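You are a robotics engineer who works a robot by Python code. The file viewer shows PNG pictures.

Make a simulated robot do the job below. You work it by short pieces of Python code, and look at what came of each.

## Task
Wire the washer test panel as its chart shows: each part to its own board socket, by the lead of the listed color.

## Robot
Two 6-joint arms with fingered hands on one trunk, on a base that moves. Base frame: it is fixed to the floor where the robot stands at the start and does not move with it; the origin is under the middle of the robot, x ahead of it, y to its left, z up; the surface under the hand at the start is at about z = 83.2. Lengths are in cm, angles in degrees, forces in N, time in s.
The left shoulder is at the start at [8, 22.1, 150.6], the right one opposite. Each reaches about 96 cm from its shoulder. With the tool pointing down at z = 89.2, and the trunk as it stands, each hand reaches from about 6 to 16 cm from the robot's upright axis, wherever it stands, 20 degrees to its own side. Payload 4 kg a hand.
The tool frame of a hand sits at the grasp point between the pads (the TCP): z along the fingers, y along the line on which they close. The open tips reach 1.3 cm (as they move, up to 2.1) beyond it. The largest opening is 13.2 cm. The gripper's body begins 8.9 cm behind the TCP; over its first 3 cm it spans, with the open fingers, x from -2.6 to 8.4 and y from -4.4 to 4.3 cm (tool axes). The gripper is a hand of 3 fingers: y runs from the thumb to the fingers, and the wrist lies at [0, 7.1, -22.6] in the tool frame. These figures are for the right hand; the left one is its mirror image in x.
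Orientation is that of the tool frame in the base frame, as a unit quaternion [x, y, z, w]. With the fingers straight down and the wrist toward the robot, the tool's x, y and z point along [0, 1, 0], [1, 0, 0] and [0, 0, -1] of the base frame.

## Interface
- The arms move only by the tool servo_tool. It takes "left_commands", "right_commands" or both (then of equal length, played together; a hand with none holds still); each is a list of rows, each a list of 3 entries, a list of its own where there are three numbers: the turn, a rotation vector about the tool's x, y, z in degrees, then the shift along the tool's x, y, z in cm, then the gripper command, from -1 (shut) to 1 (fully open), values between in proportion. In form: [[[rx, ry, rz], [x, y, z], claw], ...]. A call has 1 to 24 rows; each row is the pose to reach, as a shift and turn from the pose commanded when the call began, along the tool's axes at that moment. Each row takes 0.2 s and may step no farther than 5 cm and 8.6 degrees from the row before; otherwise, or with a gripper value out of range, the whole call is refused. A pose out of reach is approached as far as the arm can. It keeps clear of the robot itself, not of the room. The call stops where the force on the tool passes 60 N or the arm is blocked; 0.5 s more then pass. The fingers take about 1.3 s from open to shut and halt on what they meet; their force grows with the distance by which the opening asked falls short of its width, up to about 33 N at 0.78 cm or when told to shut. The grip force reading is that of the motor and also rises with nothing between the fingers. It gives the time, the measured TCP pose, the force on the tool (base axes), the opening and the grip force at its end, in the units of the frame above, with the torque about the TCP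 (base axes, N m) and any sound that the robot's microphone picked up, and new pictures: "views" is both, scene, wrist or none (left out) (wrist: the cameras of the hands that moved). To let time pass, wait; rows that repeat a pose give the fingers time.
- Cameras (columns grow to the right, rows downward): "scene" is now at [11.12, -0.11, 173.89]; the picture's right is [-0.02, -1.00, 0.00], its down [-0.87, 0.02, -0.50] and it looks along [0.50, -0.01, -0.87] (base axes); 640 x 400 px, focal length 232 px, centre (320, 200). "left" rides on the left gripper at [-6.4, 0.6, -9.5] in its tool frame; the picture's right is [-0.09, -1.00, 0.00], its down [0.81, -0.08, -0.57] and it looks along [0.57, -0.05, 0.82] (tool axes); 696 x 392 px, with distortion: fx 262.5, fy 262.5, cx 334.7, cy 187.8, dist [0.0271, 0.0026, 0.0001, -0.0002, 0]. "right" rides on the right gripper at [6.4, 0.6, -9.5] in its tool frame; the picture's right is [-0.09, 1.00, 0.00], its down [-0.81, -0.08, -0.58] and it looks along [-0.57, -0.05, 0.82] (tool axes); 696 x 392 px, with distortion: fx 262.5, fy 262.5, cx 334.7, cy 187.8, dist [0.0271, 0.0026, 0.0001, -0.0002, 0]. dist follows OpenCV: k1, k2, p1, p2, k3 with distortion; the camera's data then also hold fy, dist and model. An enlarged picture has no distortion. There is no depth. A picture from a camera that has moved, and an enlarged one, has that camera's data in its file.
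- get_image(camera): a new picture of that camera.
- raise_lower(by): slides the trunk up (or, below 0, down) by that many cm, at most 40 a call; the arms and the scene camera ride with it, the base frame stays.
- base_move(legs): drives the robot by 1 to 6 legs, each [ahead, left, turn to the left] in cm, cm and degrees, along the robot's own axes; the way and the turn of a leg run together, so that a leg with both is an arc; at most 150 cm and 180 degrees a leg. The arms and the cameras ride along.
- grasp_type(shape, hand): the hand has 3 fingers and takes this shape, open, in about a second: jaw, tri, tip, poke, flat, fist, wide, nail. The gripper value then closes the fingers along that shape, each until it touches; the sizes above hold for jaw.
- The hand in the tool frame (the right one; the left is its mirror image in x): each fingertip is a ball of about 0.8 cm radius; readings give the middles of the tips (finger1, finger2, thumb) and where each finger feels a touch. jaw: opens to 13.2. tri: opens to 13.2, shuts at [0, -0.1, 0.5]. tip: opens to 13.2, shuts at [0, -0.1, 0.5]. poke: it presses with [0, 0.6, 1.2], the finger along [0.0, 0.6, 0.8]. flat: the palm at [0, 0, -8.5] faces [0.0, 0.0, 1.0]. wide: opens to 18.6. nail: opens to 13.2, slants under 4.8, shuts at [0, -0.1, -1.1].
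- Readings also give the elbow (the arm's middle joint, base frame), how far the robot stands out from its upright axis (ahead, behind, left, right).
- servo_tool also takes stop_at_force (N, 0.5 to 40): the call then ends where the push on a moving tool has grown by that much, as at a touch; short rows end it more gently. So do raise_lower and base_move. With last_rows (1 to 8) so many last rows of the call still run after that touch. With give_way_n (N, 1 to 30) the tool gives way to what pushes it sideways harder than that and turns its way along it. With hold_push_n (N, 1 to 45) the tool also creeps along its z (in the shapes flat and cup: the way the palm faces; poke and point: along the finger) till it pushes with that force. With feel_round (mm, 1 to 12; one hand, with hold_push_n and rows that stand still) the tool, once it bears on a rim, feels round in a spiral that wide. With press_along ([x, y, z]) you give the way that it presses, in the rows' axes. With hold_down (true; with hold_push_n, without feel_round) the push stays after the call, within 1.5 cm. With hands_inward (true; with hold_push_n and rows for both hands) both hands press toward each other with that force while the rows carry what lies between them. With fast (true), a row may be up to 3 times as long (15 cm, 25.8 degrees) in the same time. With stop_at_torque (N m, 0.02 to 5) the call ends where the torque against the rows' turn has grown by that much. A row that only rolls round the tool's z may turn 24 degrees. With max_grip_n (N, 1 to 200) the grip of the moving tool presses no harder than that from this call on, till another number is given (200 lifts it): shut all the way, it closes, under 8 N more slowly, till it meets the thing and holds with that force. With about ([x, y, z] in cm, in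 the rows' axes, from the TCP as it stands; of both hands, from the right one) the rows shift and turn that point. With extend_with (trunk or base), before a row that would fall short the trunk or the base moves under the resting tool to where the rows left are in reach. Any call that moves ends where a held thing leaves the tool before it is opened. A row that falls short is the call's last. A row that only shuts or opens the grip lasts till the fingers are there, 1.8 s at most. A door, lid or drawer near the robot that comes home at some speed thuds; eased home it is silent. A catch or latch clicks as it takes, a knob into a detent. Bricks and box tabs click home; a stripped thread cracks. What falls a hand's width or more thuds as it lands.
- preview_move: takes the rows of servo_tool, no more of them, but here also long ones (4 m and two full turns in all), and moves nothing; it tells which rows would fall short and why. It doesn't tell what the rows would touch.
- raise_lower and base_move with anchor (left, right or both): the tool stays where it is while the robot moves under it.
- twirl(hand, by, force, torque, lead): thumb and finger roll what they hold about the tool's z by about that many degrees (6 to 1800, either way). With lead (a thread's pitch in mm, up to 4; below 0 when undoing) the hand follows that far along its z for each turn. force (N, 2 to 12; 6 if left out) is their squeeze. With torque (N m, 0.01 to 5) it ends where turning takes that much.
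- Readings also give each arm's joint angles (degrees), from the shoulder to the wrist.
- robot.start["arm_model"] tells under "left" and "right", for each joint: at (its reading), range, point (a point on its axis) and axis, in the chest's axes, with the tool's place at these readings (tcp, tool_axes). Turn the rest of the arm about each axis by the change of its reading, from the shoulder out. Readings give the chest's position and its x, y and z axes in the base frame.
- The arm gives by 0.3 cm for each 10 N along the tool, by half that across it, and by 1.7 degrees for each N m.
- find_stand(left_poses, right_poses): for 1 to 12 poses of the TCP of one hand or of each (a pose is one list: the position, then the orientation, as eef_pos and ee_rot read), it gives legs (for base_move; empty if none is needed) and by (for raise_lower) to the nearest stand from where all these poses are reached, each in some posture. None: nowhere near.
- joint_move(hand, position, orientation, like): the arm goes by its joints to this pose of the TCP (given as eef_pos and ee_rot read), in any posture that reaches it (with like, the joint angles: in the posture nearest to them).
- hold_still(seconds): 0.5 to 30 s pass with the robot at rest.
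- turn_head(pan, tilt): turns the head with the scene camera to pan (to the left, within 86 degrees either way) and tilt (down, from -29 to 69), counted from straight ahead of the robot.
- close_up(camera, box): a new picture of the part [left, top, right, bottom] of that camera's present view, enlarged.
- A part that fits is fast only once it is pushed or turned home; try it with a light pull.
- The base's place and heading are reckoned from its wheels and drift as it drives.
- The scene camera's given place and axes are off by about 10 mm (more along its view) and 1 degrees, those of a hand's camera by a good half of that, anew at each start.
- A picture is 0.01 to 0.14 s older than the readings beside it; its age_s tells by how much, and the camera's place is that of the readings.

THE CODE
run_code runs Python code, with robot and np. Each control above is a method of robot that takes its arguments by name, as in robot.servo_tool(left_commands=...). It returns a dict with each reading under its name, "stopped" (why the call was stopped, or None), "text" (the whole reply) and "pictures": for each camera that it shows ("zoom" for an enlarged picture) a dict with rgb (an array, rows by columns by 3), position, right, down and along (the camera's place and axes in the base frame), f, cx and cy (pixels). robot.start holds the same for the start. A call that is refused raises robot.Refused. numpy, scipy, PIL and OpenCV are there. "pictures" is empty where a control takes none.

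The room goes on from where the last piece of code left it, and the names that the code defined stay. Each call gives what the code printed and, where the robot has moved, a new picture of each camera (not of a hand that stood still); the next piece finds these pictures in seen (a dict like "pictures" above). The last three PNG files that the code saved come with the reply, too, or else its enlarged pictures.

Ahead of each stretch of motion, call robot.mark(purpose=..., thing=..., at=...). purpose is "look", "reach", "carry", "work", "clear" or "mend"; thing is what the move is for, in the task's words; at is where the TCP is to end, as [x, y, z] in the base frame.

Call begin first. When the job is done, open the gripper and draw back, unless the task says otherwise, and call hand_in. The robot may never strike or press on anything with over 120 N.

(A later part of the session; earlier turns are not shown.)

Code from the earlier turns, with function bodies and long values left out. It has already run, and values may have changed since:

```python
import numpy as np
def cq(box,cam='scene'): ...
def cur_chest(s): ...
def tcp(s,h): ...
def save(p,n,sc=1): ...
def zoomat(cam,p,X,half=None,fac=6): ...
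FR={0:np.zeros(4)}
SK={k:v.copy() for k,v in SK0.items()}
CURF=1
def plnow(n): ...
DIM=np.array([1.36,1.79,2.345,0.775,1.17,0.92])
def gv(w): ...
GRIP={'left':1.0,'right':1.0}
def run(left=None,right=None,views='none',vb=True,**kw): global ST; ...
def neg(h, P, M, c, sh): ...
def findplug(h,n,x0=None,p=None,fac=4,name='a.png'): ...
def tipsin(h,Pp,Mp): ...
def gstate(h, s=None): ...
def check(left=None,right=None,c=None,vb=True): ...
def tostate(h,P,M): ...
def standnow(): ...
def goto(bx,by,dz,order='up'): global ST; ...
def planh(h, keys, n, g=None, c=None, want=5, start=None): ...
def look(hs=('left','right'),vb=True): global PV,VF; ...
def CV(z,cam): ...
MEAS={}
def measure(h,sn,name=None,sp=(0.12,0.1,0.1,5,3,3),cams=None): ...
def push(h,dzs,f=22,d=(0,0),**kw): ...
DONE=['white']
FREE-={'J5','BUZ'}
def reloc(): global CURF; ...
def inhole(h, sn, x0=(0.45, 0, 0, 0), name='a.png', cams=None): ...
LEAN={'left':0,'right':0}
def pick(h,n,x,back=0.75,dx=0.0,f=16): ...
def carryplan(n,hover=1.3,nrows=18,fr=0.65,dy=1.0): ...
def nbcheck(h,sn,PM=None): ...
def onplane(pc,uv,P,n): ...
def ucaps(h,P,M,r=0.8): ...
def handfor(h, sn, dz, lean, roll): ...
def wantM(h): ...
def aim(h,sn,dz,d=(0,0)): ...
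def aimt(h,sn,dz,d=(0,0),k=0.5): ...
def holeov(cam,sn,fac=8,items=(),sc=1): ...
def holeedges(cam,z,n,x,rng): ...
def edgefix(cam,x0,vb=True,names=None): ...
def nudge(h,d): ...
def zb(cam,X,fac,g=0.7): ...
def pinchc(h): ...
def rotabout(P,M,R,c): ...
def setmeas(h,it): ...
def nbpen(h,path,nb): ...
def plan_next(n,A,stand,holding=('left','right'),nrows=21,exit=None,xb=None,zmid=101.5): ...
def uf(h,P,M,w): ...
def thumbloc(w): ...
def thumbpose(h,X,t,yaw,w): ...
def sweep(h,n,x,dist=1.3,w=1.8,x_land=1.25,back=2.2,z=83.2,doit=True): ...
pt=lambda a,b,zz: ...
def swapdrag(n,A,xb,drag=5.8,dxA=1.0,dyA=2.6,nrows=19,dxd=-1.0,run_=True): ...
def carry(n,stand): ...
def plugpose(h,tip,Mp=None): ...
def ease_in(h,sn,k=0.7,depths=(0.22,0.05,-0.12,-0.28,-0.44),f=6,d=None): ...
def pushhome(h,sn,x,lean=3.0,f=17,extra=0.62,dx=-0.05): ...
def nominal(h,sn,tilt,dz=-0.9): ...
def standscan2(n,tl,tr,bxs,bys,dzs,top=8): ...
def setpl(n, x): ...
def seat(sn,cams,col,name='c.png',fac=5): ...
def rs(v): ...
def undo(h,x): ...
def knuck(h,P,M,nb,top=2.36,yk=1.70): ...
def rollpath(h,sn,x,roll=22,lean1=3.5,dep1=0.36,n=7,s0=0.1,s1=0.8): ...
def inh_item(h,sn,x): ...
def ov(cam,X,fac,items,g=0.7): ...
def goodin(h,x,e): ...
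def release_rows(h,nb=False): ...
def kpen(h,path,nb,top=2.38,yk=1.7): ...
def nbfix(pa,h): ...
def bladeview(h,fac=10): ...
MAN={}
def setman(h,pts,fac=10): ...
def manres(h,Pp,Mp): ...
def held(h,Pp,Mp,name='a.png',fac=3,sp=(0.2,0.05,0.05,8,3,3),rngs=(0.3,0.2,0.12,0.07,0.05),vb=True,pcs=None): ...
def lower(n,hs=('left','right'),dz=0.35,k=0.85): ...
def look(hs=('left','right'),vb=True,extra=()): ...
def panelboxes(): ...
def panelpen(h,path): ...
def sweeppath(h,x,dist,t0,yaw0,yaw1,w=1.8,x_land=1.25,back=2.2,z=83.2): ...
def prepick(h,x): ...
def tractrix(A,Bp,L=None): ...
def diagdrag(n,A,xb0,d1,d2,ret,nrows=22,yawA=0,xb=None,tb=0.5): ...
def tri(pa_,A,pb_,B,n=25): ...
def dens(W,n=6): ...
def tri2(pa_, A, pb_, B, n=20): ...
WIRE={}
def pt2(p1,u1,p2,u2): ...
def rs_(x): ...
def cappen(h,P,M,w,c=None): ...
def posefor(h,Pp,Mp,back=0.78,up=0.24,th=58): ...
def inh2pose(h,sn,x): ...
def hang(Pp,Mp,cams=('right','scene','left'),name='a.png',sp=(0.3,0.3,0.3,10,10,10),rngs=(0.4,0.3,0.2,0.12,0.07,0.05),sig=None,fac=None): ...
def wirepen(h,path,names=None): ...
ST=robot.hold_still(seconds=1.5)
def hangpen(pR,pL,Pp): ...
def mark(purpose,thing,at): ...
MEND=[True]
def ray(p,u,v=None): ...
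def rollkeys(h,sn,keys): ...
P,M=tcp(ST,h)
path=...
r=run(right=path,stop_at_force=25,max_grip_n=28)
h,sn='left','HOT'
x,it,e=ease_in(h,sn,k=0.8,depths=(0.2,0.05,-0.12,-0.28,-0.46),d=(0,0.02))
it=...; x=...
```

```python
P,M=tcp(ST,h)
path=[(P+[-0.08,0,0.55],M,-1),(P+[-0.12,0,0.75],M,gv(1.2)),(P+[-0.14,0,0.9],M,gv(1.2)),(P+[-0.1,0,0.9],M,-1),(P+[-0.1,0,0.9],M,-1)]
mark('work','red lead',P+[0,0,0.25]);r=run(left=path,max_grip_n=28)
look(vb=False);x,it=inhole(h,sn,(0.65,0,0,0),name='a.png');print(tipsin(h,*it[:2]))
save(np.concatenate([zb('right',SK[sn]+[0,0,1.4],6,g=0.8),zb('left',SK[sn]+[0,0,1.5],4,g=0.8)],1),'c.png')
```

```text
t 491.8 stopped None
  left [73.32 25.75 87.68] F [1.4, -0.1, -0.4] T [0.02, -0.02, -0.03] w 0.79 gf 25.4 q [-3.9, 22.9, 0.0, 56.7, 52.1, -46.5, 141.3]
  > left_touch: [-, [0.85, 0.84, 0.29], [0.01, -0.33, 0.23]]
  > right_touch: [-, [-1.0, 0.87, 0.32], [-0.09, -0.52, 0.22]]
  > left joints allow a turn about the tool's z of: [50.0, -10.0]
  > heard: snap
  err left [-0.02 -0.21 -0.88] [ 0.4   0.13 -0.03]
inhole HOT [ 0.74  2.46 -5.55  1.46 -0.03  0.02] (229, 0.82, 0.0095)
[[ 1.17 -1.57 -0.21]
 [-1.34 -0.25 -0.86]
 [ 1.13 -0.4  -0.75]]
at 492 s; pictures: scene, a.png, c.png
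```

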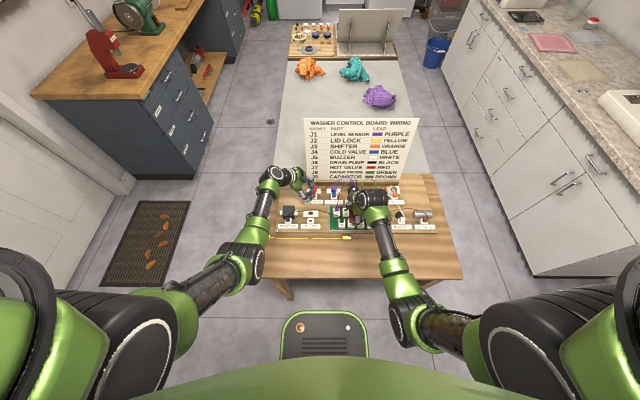

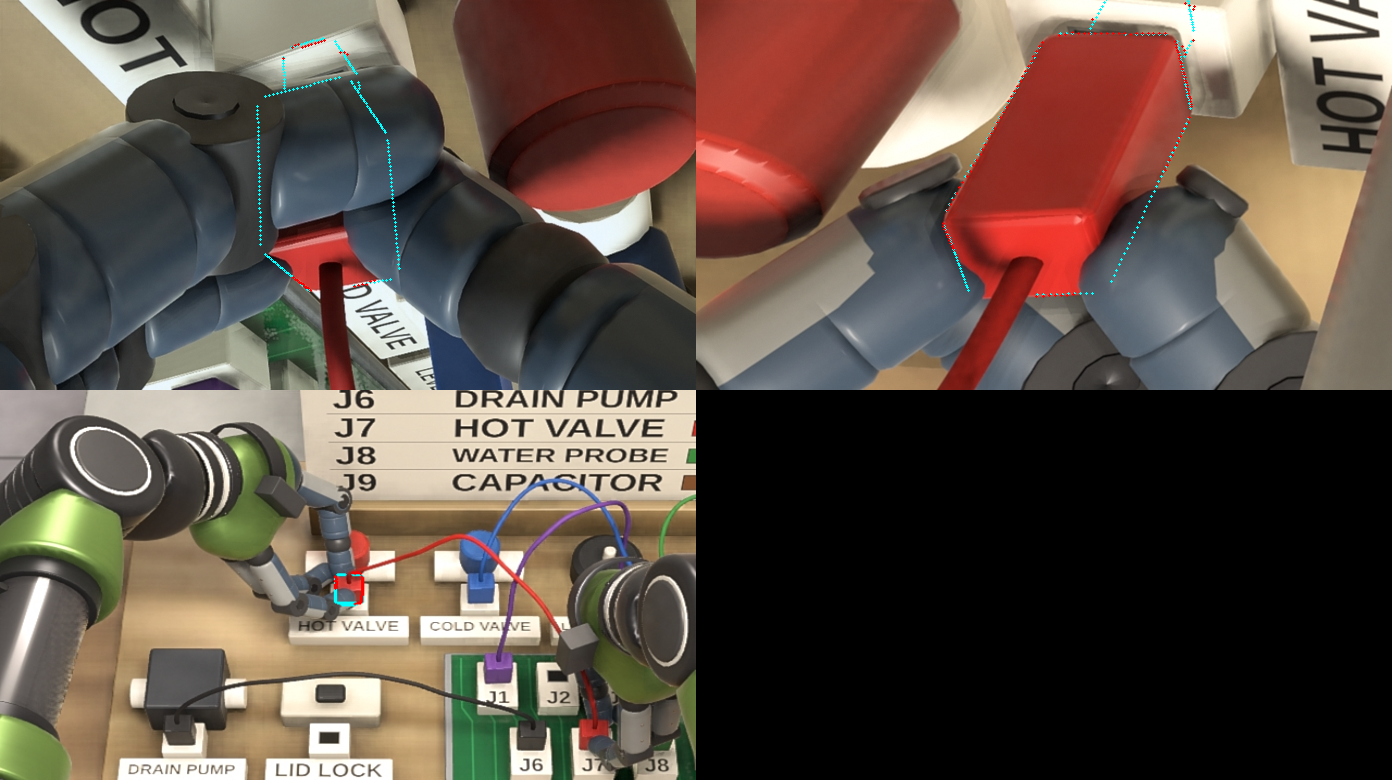

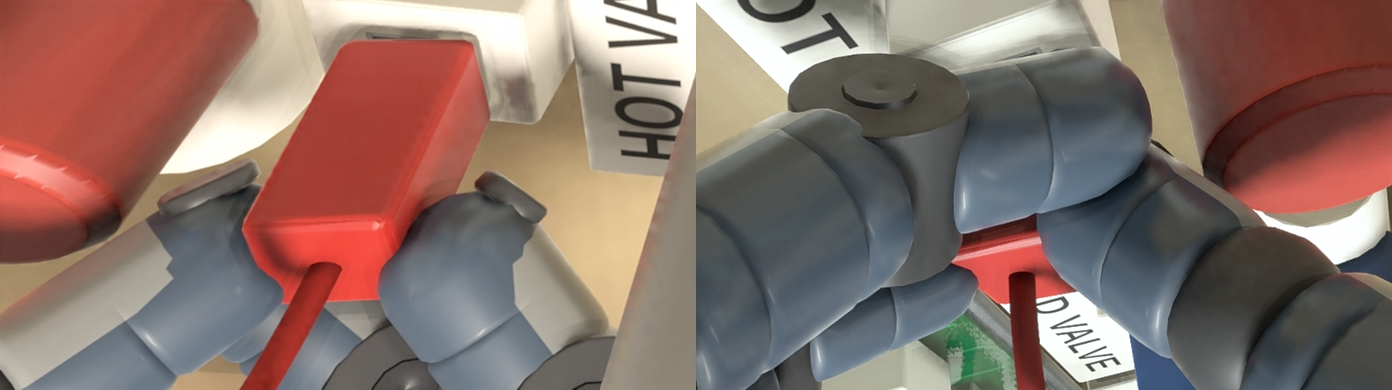

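```python
r=push(h,[0.15,0.35,0.55,0.72],f=22,d=(0.04,0.03))
look(vb=False);x,it=inhole(h,sn,(0.85,0,-3,0),name='a.png');print(tipsin(h,*it[:2]))
save(np.concatenate([zb('right',SK[sn]+[0,0,1.0],6,g=0.8),zb('left',SK[sn]+[0,0,1.5],4,g=0.8)],1),'c.png')
```

```text
t 492.9 stopped None
  left [73.49 25.93 87.71] F [-0.4, -0.2, 10.0] T [-0.08, 0.07, -0.04] w 0.82 gf 28.3 q [-3.7, 23.5, 0.0, 55.4, 53.1, -46.1, 140.2]
  > left_touch: [-, [0.93, 0.91, 0.43], [0.0, -0.47, 0.2]]
  > right_touch: [-, [-1.06, 0.79, 0.38], [-0.05, -0.45, 0.21]]
  > left joints allow a turn about the tool's z of: [50.0, -20.0]
  err left [0.14 0.07 0.68] [-0.27 -0.23  0.06]
inhole HOT [ 0.76 -0.74 -4.    2.82 -0.03  0.03] (241, 0.78, 0.0088)
[[ 1.23 -1.67 -0.32]
 [-1.38 -0.44 -0.88]
 [ 1.17 -0.53 -0.86]]
at 493 s; pictures: scene, a.png, c.png
```

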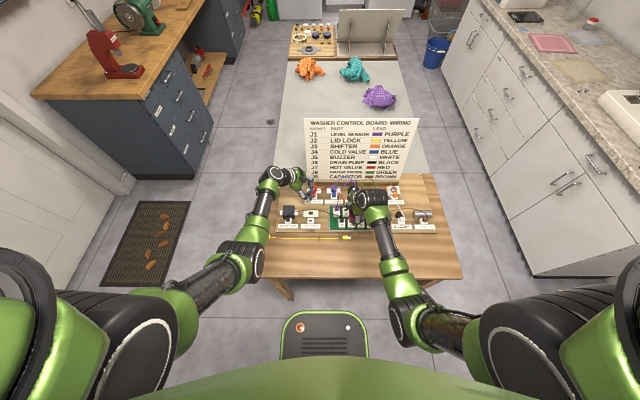

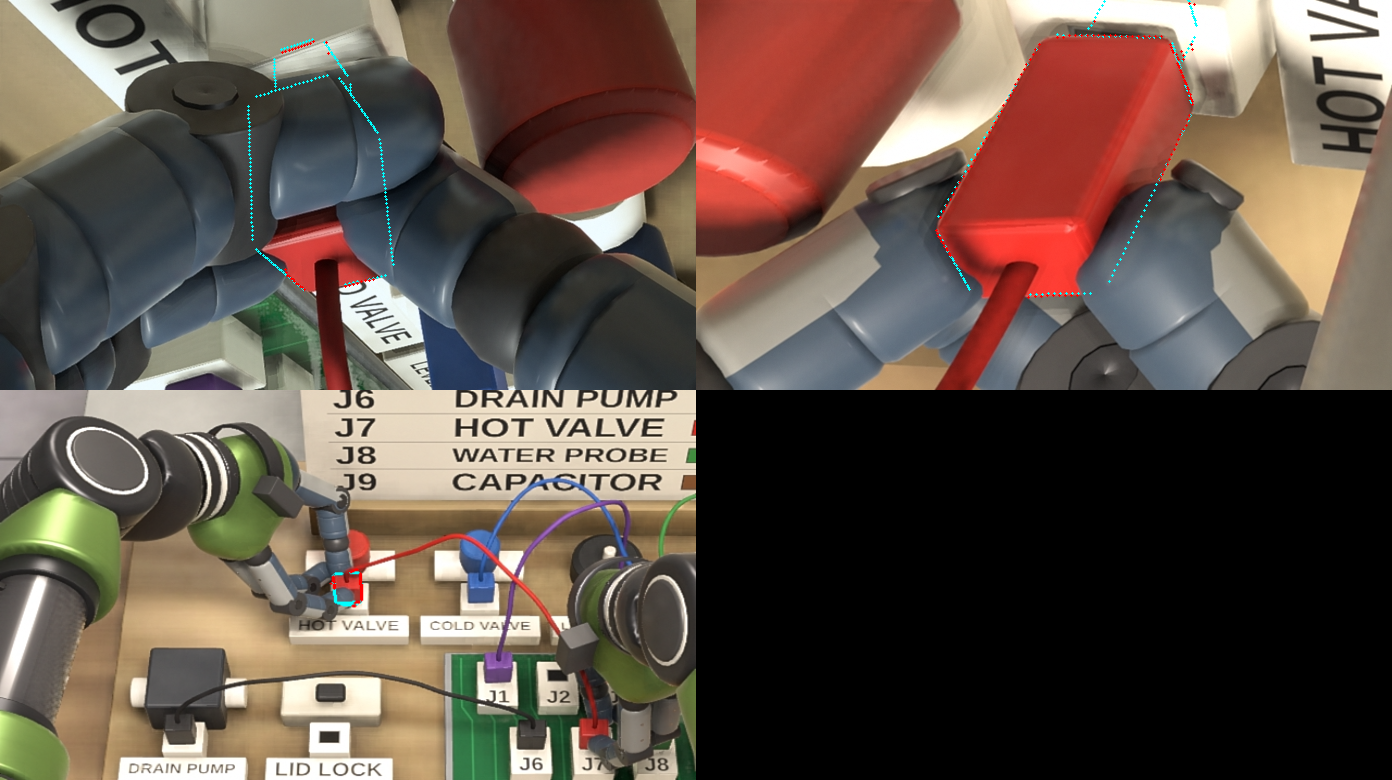

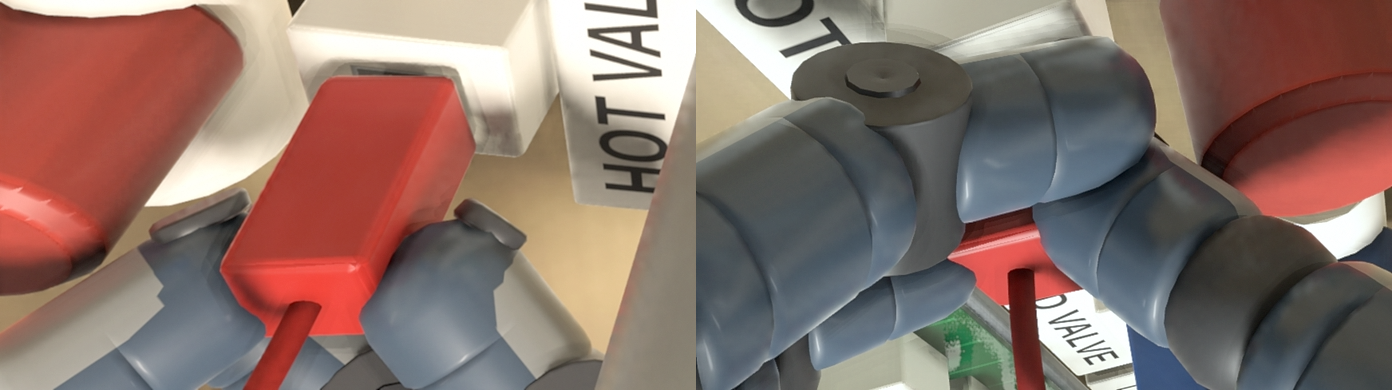

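```python
r=push(h,[0.18,0.36,0.52],f=14,d=(-0.02,0.0))
look(vb=False);x,it=inhole(h,sn,(0.85,0,-3,0),name='a.png');print(tipsin(h,*it[:2]))
save(np.concatenate([zb('right',SK[sn]+[0,0,1.0],6,g=0.8),zb('left',SK[sn]+[0,0,1.5],4,g=0.8)],1),'c.png')
```

```text
t 494.0 stopped None
  left [73.54 25.86 87.35] F [-1.6, -0.4, 17.3] T [-0.08, 0.06, -0.06] w 0.86 gf 28.1 q [-3.6, 23.9, 0.0, 54.2, 54.0, -45.7, 139.3]
  > left_touch: [-, [0.9, 0.85, 0.23], [0.0, -0.55, 0.11]]
  > right_touch: [-, [-1.0, 0.77, 0.37], [-0.09, -0.48, 0.24]]
  > left joints allow a turn about the tool's z of: [50.0, -20.0]
  err left [ 0.19 -0.22  0.14] [-0.33  0.03  0.06]
inhole HOT [ 0.83 -0.04 -2.46  3.03 -0.03  0.03] (226, 0.79, 0.0099)
[[ 1.34 -1.52 -0.14]
 [-1.13 -0.23 -0.66]
 [ 1.25 -0.38 -0.69]]
at 494 s; pictures: scene, a.png, c.png
```

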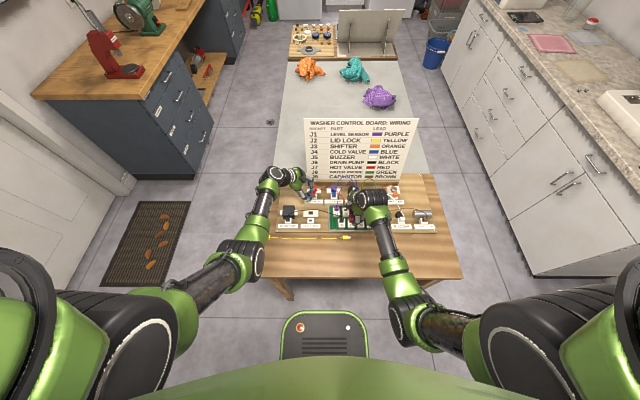

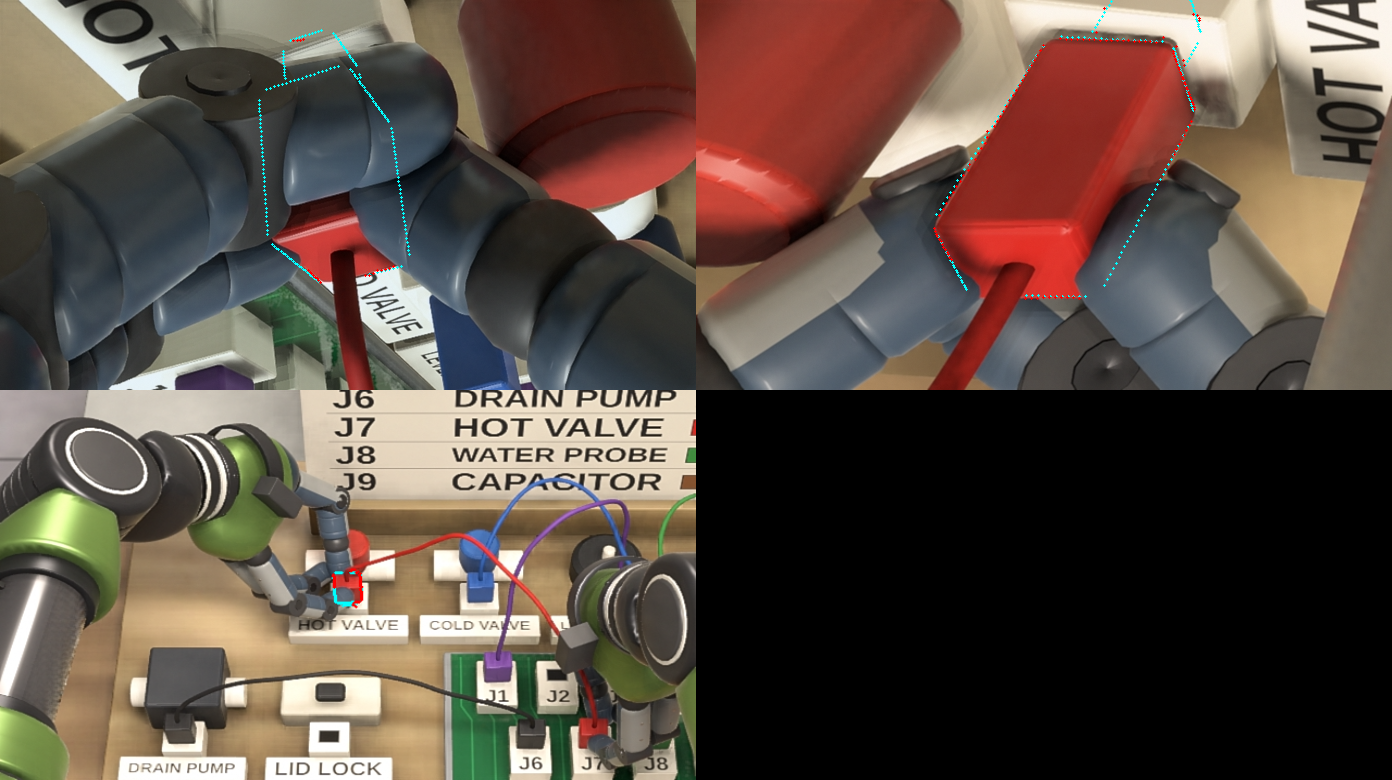

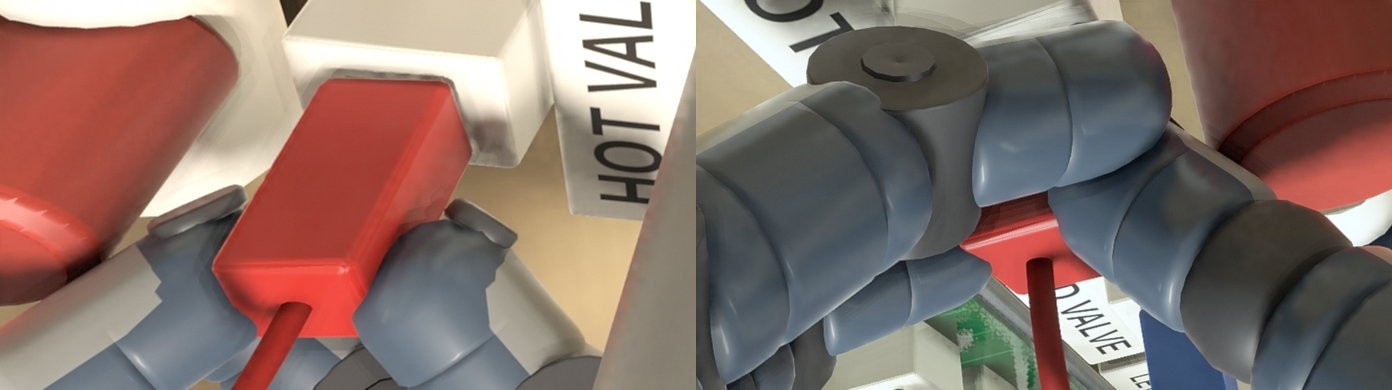

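```python
MAN.clear();DONE.append('red');FREE.discard('J7');FREE.discard('HOT');print(FREE)
zs=CV(zoomat('scene',PV['scene'],np.array([67,15,92.]),fac=7),'scene');save(zs['rgb'],'a.png',2)
zl=CV(cq([200,190,560,392],'left'),'left');save(zl['rgb'],'b.png',2)
zr=CV(cq([0,0,696,392],'right'),'right');save(zr['rgb'],'c.png',2)
print(gstate('left'),gstate('right'))
```

```text
{'LID', 'J2'}
[ 73.28  25.23  87.37 -28.08   0.76  -2.11] [60.89  8.78 87.12 -0.55 -0.45  0.67]
at 494 s; pictures: a.png, b.png, c.png
```

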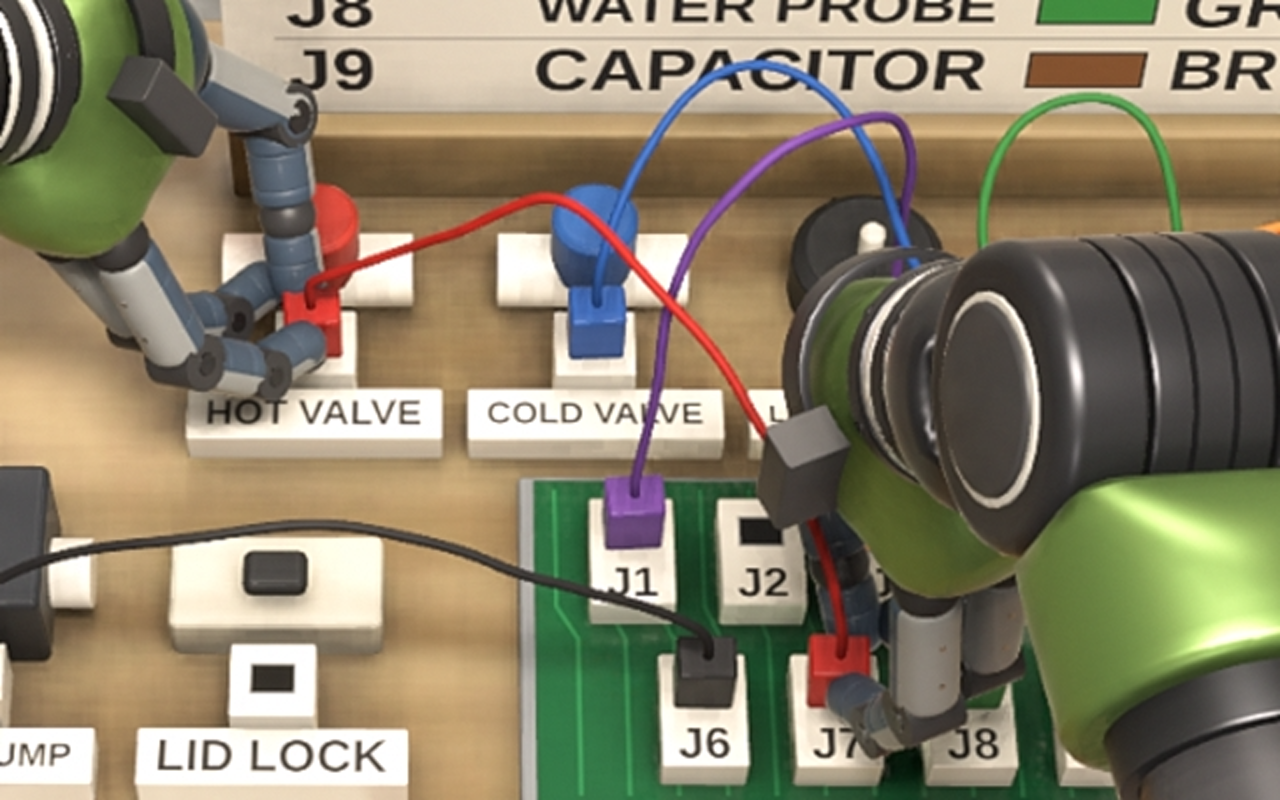

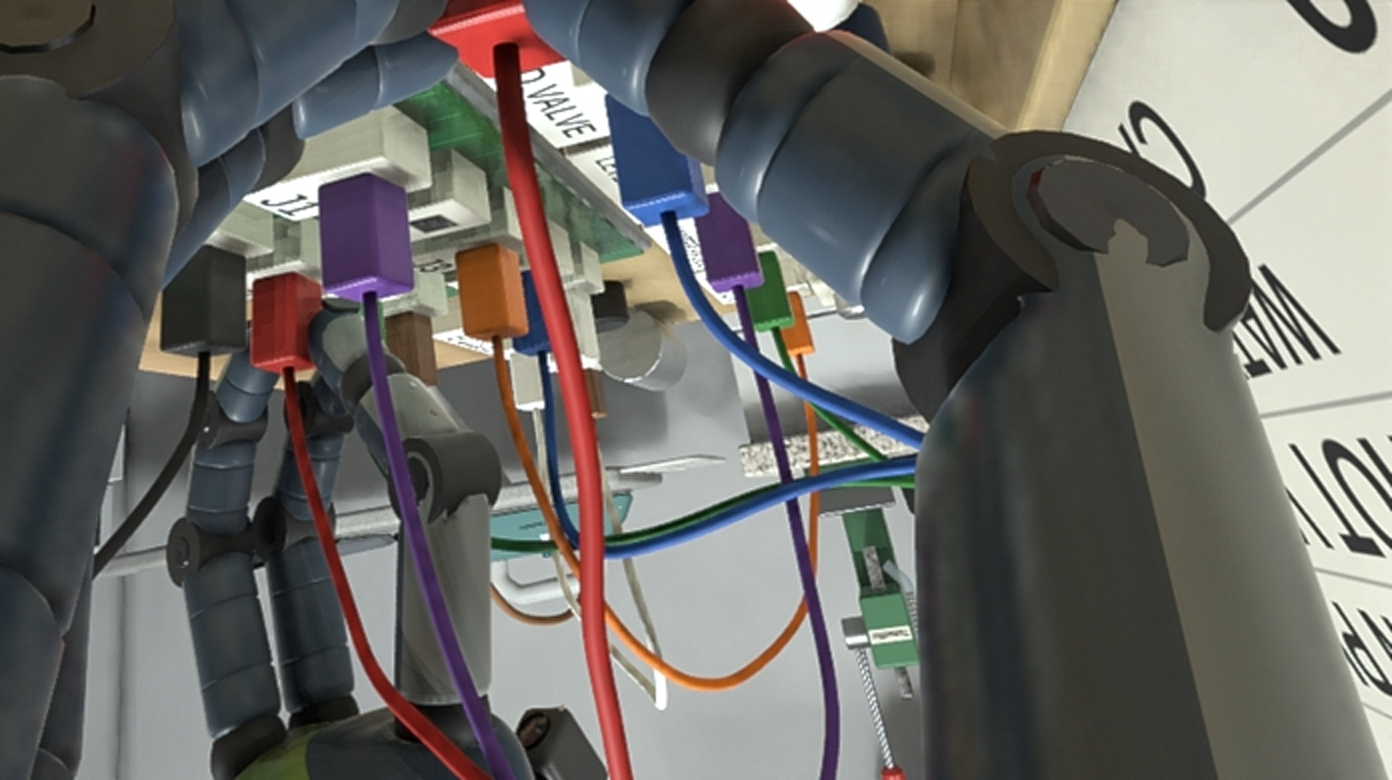

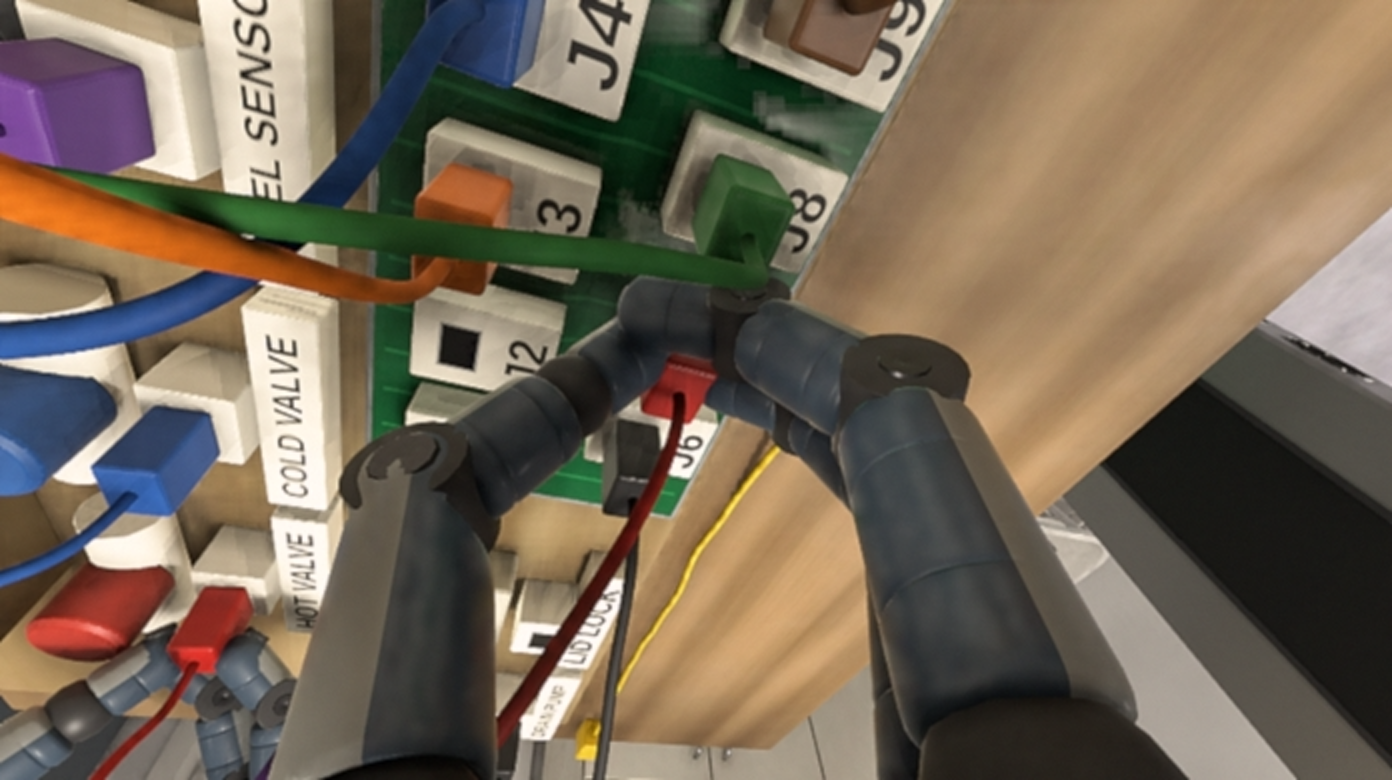

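```python
W=tri2(zs,np.array([[843,645],[833,590],[815,525],[790,475],[765,430],[730,375],[690,322],[640,270]])/2,zl,np.array([[289,370],[300,440],[325,530],[350,610],[378,680],[420,730],[470,775]])/2);print(W)
W2=tri2(zs,np.array([[311,300],[320,280],[370,258],[440,238],[500,213]])/2,zl,np.array([[506,48],[515,130],[540,250],[570,380],[590,480],[593,600],[605,700],[618,778]])/2);print(W2)
Wo=tri2(zl,np.array([[498,340],[510,410],[530,480],[560,545],[600,610],[650,660]])/2,zr,np.array([[450,262],[425,287],[380,292],[300,275],[200,245],[100,215],[0,188]])/2);print(Wo)
Wg=tri2(zl,np.array([[492,543],[550,546],[610,541],[700,520],[800,492],[900,480]])/2,zr,np.array([[748,238],[760,275],[700,268],[600,255],[450,238],[300,220],[150,197],[60,178]])/2);print(Wg)
```

```text
[[60.95  9.15 88.39  0.01]
 [61.61  9.63 90.59  0.03]
 [62.58 10.3  92.76  0.01]
 [63.45 11.08 94.15  0.02]
 [64.29 11.84 95.21  0.01]
 [65.6  12.83 96.01  0.02]
 [66.98 13.95 96.6   0.02]
 [68.13 15.45 96.67  0.98]]
[[73.01 25.1  88.26  0.  ]
 [72.92 24.77 89.57  0.01]
 [72.61 23.17 91.3   0.02]
 [71.97 21.02 93.37  0.  ]
 [71.37 19.26 95.57  0.02]]
[[66.51  7.63 88.11  0.01]
 [66.31  6.79 89.85  0.01]
 [66.33  5.87 91.62  0.02]
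 [66.58  4.75 93.31  0.01]
 [67.01  3.6  94.97  0.23]
 [67.44  3.34 95.77  1.94]]
[[64.34  4.03 92.98  0.03]
 [66.1   4.2  93.29  0.02]
 [67.88  4.37 93.39  0.06]
 [69.77  5.02 92.66  2.02]
 [71.85  5.94 91.76  4.  ]
 [73.63  6.82 91.18  5.91]]
at 494 s; pictures: none, as the robot has not moved
```

```python
WIRE['red']=np.r_[W[:7,:3],[[68.6,15.5,96.9],[70.2,17.4,96.7]],W2[::-1,:3]]
WIRE['green']=np.array([[60.9,5.07,88],[61,4.8,90.3],[62.2,4.2,92.2],[64.3,4.0,93],[66.1,4.2,93.3],[68,4.3,93.3],[72,3.8,92.5],[76,2.5,92.5]])
WIRE['orange']=np.r_[[[66.3,7.07,88]],Wo[1:5,:3],[[68,1,97],[69.8,-2.5,98],[72,-7,96],[73.2,-11,90]]]
def exitrows(h,keys,n,g0=None):
    return planh(h,keys,n,None,start=g0)
rel={};ex={}
P,M=tcp(ST,'left');rel['left']=[(P+[-0.03,0,0.55],M,-1),(P+[-0.08,0,0.95],M,gv(1.1)),(P+[-0.12,0.05,1.3],M,gv(1.25))]
P,M=tcp(ST,'right');dz=0.045*13+0.12;rel['right']=[(P+[0,0,0.4],M,-1),(P+[0,0.06,dz+0.03],M,gv(0.95)),(P+[0,0.22,dz+0.32],M,gv(1.25))]
print(kpen('right',[(P_-[0,0,dz],M_,g_) for P_,M_,g_ in rel['right'][1:]],'J8'))
gL,gR=gstate('left'),gstate('right')
kL=[(0.2,gL+[-0.15,0.3,1.6,0,0,0]),(1,gL+[-0.5,3.2,7.5,0,-2,0])];kR=[(0.2,gR+[-0.05,0.3,1.7,0,0,0]),(1,gR+[-1.2,-1.6,7.8,-8,3,0])]
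for h,k in(('left',kL),('right',kR)):
    p=planh(h,k,8,gv(1.3));print(h,wirepen(h,p,['red']),'\n',wirepen(h,p,[n for n in DONE if n!='red']))
    print(min(neg(h,P,M,cur_chest(ST),1)[0] for P,M,g in p))
```

```text
[-0.05, 0.26]
left [(-0.5, 'l1', 'red'), (-0.6, 'l1', 'red'), (-1.0, 'l1', 'red'), (-1.8, 'l1', 'red'), (-2.8, 'l1', 'red'), (-3.8, 'l1', 'red'), (-4.7, 'l1', 'red'), (-5.5, 'l1', 'red')] 
 [(-6.9, 'l3', 'black'), (-6.5, 'l3', 'black'), (-6.3, 'l3', 'black'), (-6.2, 'l3', 'black'), (-6.3, 'l3', 'black'), (-6.6, 'l3', 'black'), (-7.0, 'l3', 'black'), (-7.3, 'l2', 'black')]
14.797421546800877
right [(-0.6, 't1', 'red'), (-0.2, 't1', 'red'), (0.0, 't1', 'red'), (-0.2, 't1', 'red'), (-0.7, 't1', 'red'), (-1.5, 't1', 'red'), (-2.3, 't1', 'red'), (-3.0, 't1', 'red')] 
 [(-0.8, 'u1', 'green'), (-1.0, 'u1', 'green'), (-1.0, 'u1', 'green'), (-1.0, 'u1', 'green'), (-1.5, 'u1', 'green'), (-2.0, 'u1', 'green'), (-2.4, 'u1', 'green'), (-2.9, 'u1', 'green')]
8.00967140536386
at 494 s; pictures: none, as the robot has not moved
```

```python
x=plnow('yellowR');pre,_=sweeppath('right',x,3.5,30,14,12);stand=(2,24,-23);off=np.r_[np.array(stand)-standnow(),0,0,0]
finR=tostate('right',*pre[:2])-off;xb=plnow('yellowL');finL=np.array([xb[0]+1.5,xb[1]+7,90,15,-4,0])-off;print(finL,finR)
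kL=[(0.1,gL+[-0.15,0.3,1.6,0,0,0]),(0.36,gL+[-0.5,3.2,7.5,0,-2,0]),(0.6,[69,35,104,-15,-4,0]),(1,finL)]
kR=[(0.1,gR+[-0.05,0.3,1.7,0,0,0]),(0.36,gR+[-1.2,-1.6,7.8,-6,3,0]),(0.62,[58.6,7.2,103,4,8,0]),(1,finR)]
pa={}
for h,k in(('left',kL),('right',kR)):
    p=planh(h,k,20,gv(2.6));z0=gstate(h)[2];d=rel[h][-1][0]-tcp(ST,h)[0];ofs=np.array([0,0,0.95 if h=='left' else 0.7])
    p=[(a,b,gv(1.3) if tostate(h,a,b)[2]-z0<2.2 else c) for a,b,c in p]
    print(h,wirepen(h,p)[:14])
    pa[h]=rel[h]+[(a+ofs+(d-ofs)*max(0,1-(i+1)/3),b,c) for i,(a,b,c) in enumerate(p)]
    print([np.round(a-tcp(ST,h)[0],2).tolist() for a,b,c in pa[h][:7]])
c_=check(pa['left'],pa['right']);print(c_)
```

```text
[ 61.92  46.41 111.97  15.    -4.     0.  ] [ 59.78   9.08 109.48  30.    14.     0.  ]
left [(-0.5, 'l1', 'red'), (-0.5, 'l1', 'red'), (-0.7, 'l1', 'red'), (-1.7, 't1', 'red'), (-2.5, 't1', 'red'), (-3.6, 't1', 'red'), (-4.8, 't1', 'red'), (-6.5, 't1', 'red'), (-7.5, 'l2', 'black'), (-8.6, 'l1', 'black'), (-9.0, '', 'white'), (-9.0, '', 'white'), (-9.0, '', 'white'), (-9.0, '', 'white')]
[[-0.03, 0.0, 0.55], [-0.08, 0.0, 0.95], [-0.12, 0.05, 1.3], [-0.14, 0.12, 1.75], [-0.16, 0.24, 2.3], [-0.18, 0.49, 3.03], [-0.23, 0.93, 4.04]]
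right [(-0.7, 't1', 'red'), (-0.4, 't1', 'red'), (-0.6, 't1', 'red'), (-0.3, 't1', 'red'), (-0.5, 't1', 'red'), (-1.1, 't1', 'red'), (-2.0, 't1', 'red'), (-3.0, 't1', 'red'), (-4.2, 't1', 'red'), (-5.6, 't1', 'red'), (-7.0, 't1', 'red'), (-8.4, 't1', 'red'), (-9.0, '', 'white'), (-9.0, '', 'white')]
[[0.0, 0.0, 0.4], [0.0, 0.06, 0.73], [0.0, 0.22, 1.03], [-0.01, 0.29, 1.53], [-0.04, 0.33, 2.12], [-0.12, 0.19, 2.9], [-0.29, -0.14, 3.95]]
margins {'left': (11.8, 22, [2.0, 17.0, 0.0, 118.0, 7.0, -103.0, 148.0]), 'right': (7.7, 4, [-10.0, 4.0, 0.0, 93.0, 12.0, -62.0, 164.0])} 
 arms (14.3, 'l1', 't3', 2) low {'left': (86.0, 'u1', 0), 'right': (86.6, 'u1', 0)} step [3.  3.9]
(7.7, 14.3, np.True_)
at 494 s; pictures: none, as the robot has not moved
```

```python
MEND[0]=False
mark('clear','red lead',pa['right'][-1][0]);r=run(pa['left'],pa['right']);look(vb=False)
ZS3=CV(zoomat('scene',PV['scene'],np.array([66,22,90.]),fac=5),'scene');save(ZS3['rgb'],'a.png',2)
ZR3=CV(cq([20,40,380,300],'right'),'right');save(ZR3['rgb'],'b.png',2)
ZL3=CV(cq([300,150,620,392],'left'),'left');save(ZL3['rgb'],'c.png',2)
```

```text
t 499.2 stopped None
  left [ 61.93  46.69 112.5 ] F [-0.1, -0.5, -0.3] T [0.01, -0.01, 0.02] w 2.62 gf 0.0 q [2.1, 14.9, 0.0, 119.8, 6.8, -102.8, 147.9]
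  right [ 60.06   8.74 110.28] F [0.9, -0.9, -0.3] T [0.0, 0.02, 0.04] w 2.7 gf 0.1 q [-26.2, 11.7, 0.0, 116.5, -16.4, -97.8, 152.9]
  > left joints allow a turn about the tool's z of: [30.0, -30.0]
  > right joints allow a turn about the tool's z of: [20.0, -40.0]
  err left [-0.3  -0.13 -0.95] [0.19 0.29 0.3 ]
  err right [-0.06 -0.14 -0.52] [-0.09  0.28 -0.27]
at 499 s; pictures: scene, right, left, a.png, b.png, c.png
```

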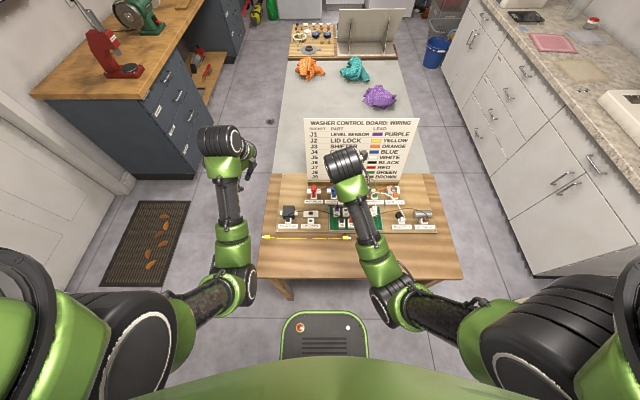

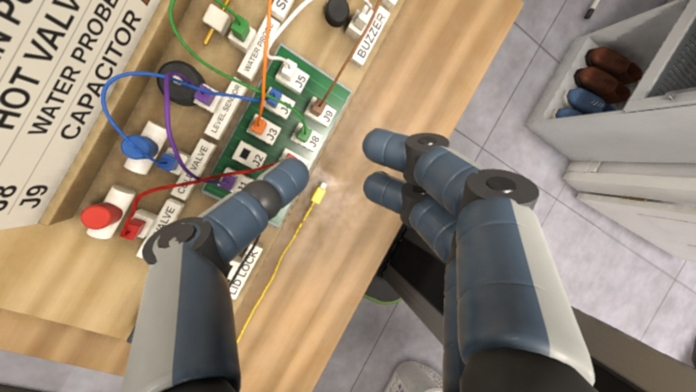

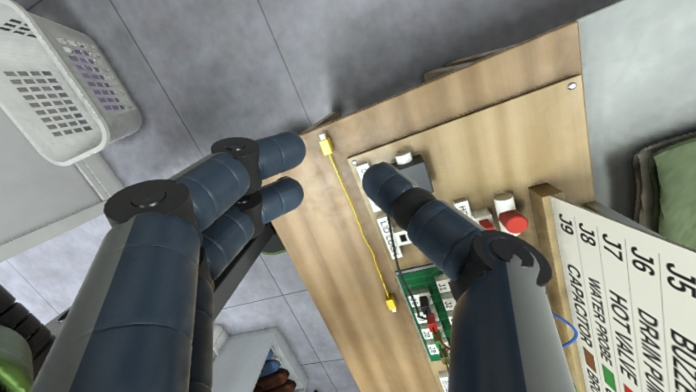

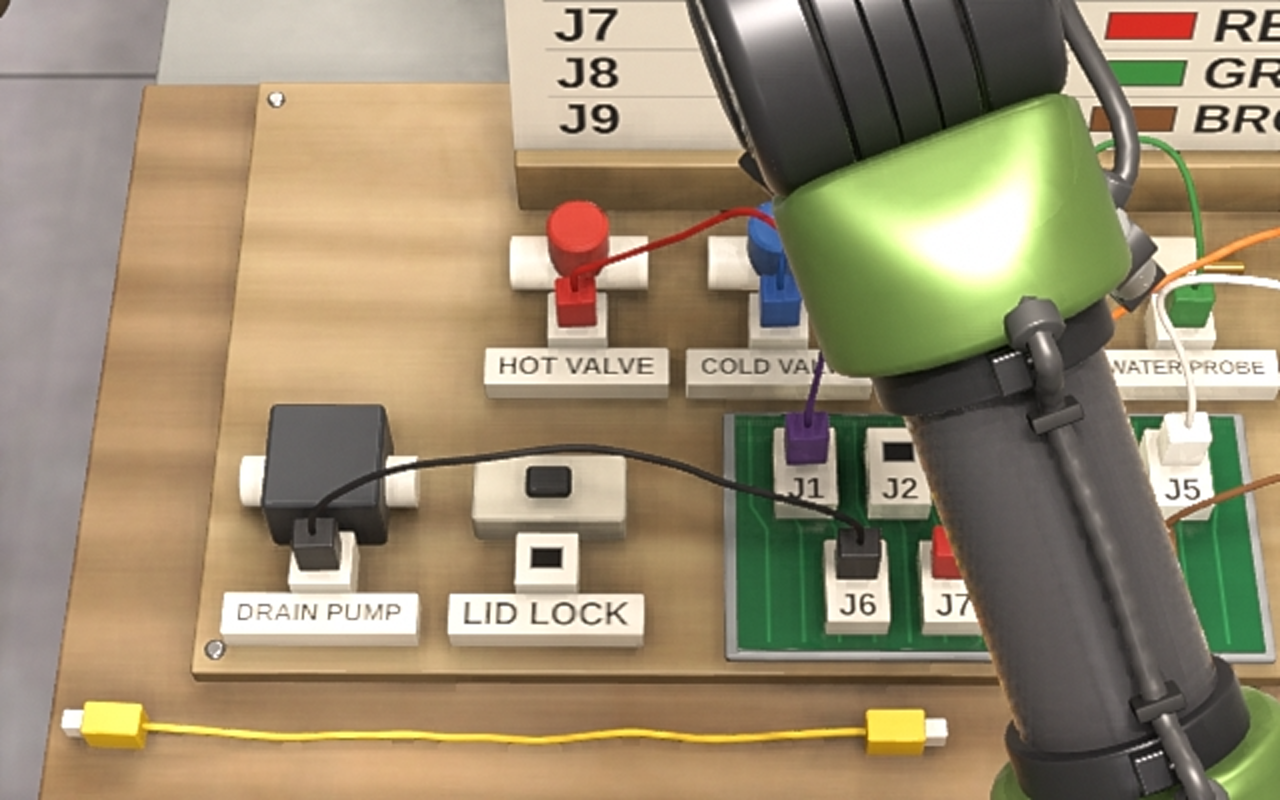

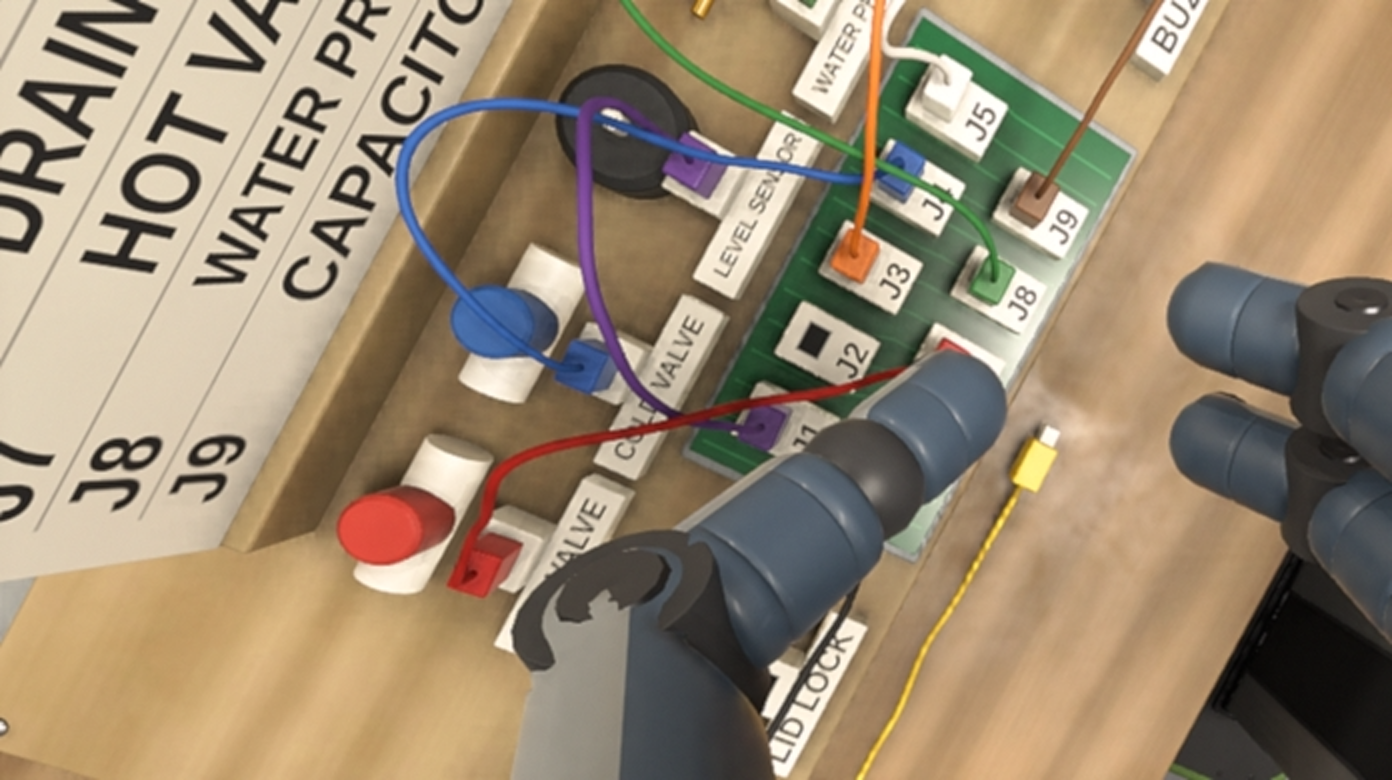

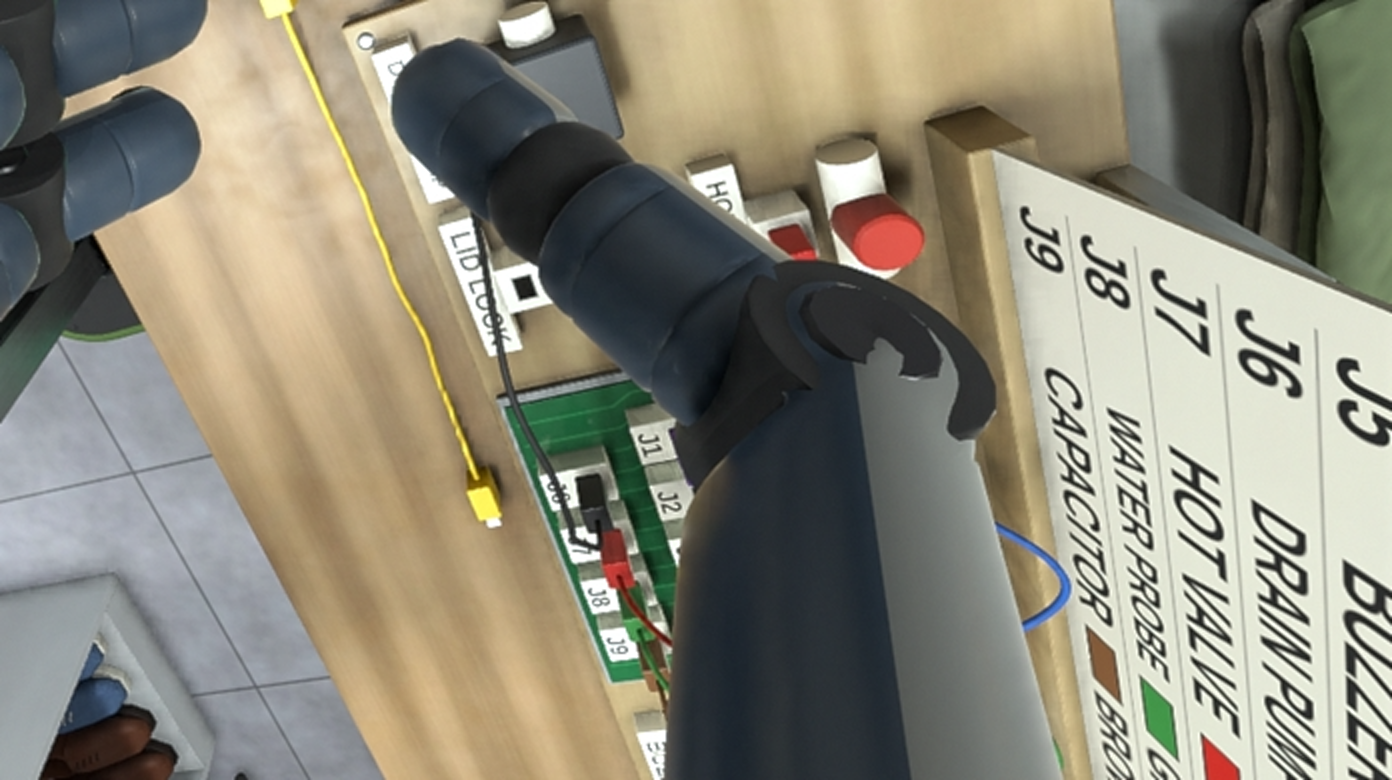

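```python
Wk=tri2(ZS3,np.array([[858,535],[840,518],[800,503],[740,486],[690,467],[630,453],[570,448],[500,454],[440,462]])/2,ZL3,np.array([[600,522],[598,545],[583,545],[570,525],[552,475],[528,425],[508,380],[497,320],[485,270],[477,218]])/2);print(Wk)
COL={'left':'yellow','right':'yellow'}
mark('reach','yellow lead',pre[0]);goto(*stand,order='down');reloc();look()
o=findplug('right','yellowR',plnow('yellowR')+[0,0.4,0]);print(FR[CURF],VF)
ZS4=CV(zoomat('scene',PV['scene'],np.array([62,25,90.]),fac=5),'scene');save(ZS4['rgb'],'b.png',2)
ZL4=CV(cq([330,170,696,392],'left'),'left');save(ZL4['rgb'],'c.png',2)
```

```text
[[60.56 13.26 89.06  0.01]
 [60.66 14.09 90.24  0.16]
 [60.69 15.72 91.64  0.  ]
 [60.42 18.15 93.6   0.02]
 [60.54 20.09 94.95  0.  ]
 [60.62 22.39 95.89  0.03]
 [60.68 24.65 96.19  0.01]
 [60.48 27.31 96.07  0.03]
 [60.46 29.65 95.45  0.02]]
t 504.5 stopped None
  left [55.74 50.56 90.46] F [0.1, -0.2, -0.4] T [0.04, 0.01, 0.0] w 2.62 gf 0.0 q [2.0, 14.8, 0.0, 119.5, 6.7, -102.5, 147.9]
  right [53.97 12.81 88.27] F [1.1, -0.2, 1.1] T [0.0, 0.0, -0.04] w 2.7 gf 0.1 q [-26.2, 11.6, 0.0, 116.2, -16.4, -97.4, 153.1]
stand [  1.86  23.96 -22.83] 0.5442935316045925
frame [-0.3  -0.14  0.09  0.  ] 1
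left no holes
right edgefix [ 0.02  0.02 -0.18 -0.07  0.11  0.1 ] {'LID': 36, 'J2': 18} med 0.003
yellowR [54.5  11.41 -0.27] shift [ 0.    0.22 -0.43] (185, 0.65, 0.0122)
[-0.3  -0.14  0.09  0.  ] {'left': array([-0.05,  0.03,  0.02,  0.05,  0.05,  0.1 ]), 'right': array([ 0.02,  0.02, -0.18, -0.07,  0.11,  0.1 ]), 'scene': array([ 0.04, -0.03, -0.  , -0.01, -0.02, -0.  ])}
at 504 s; pictures: scene, right, left, a.png, b.png, c.png
```

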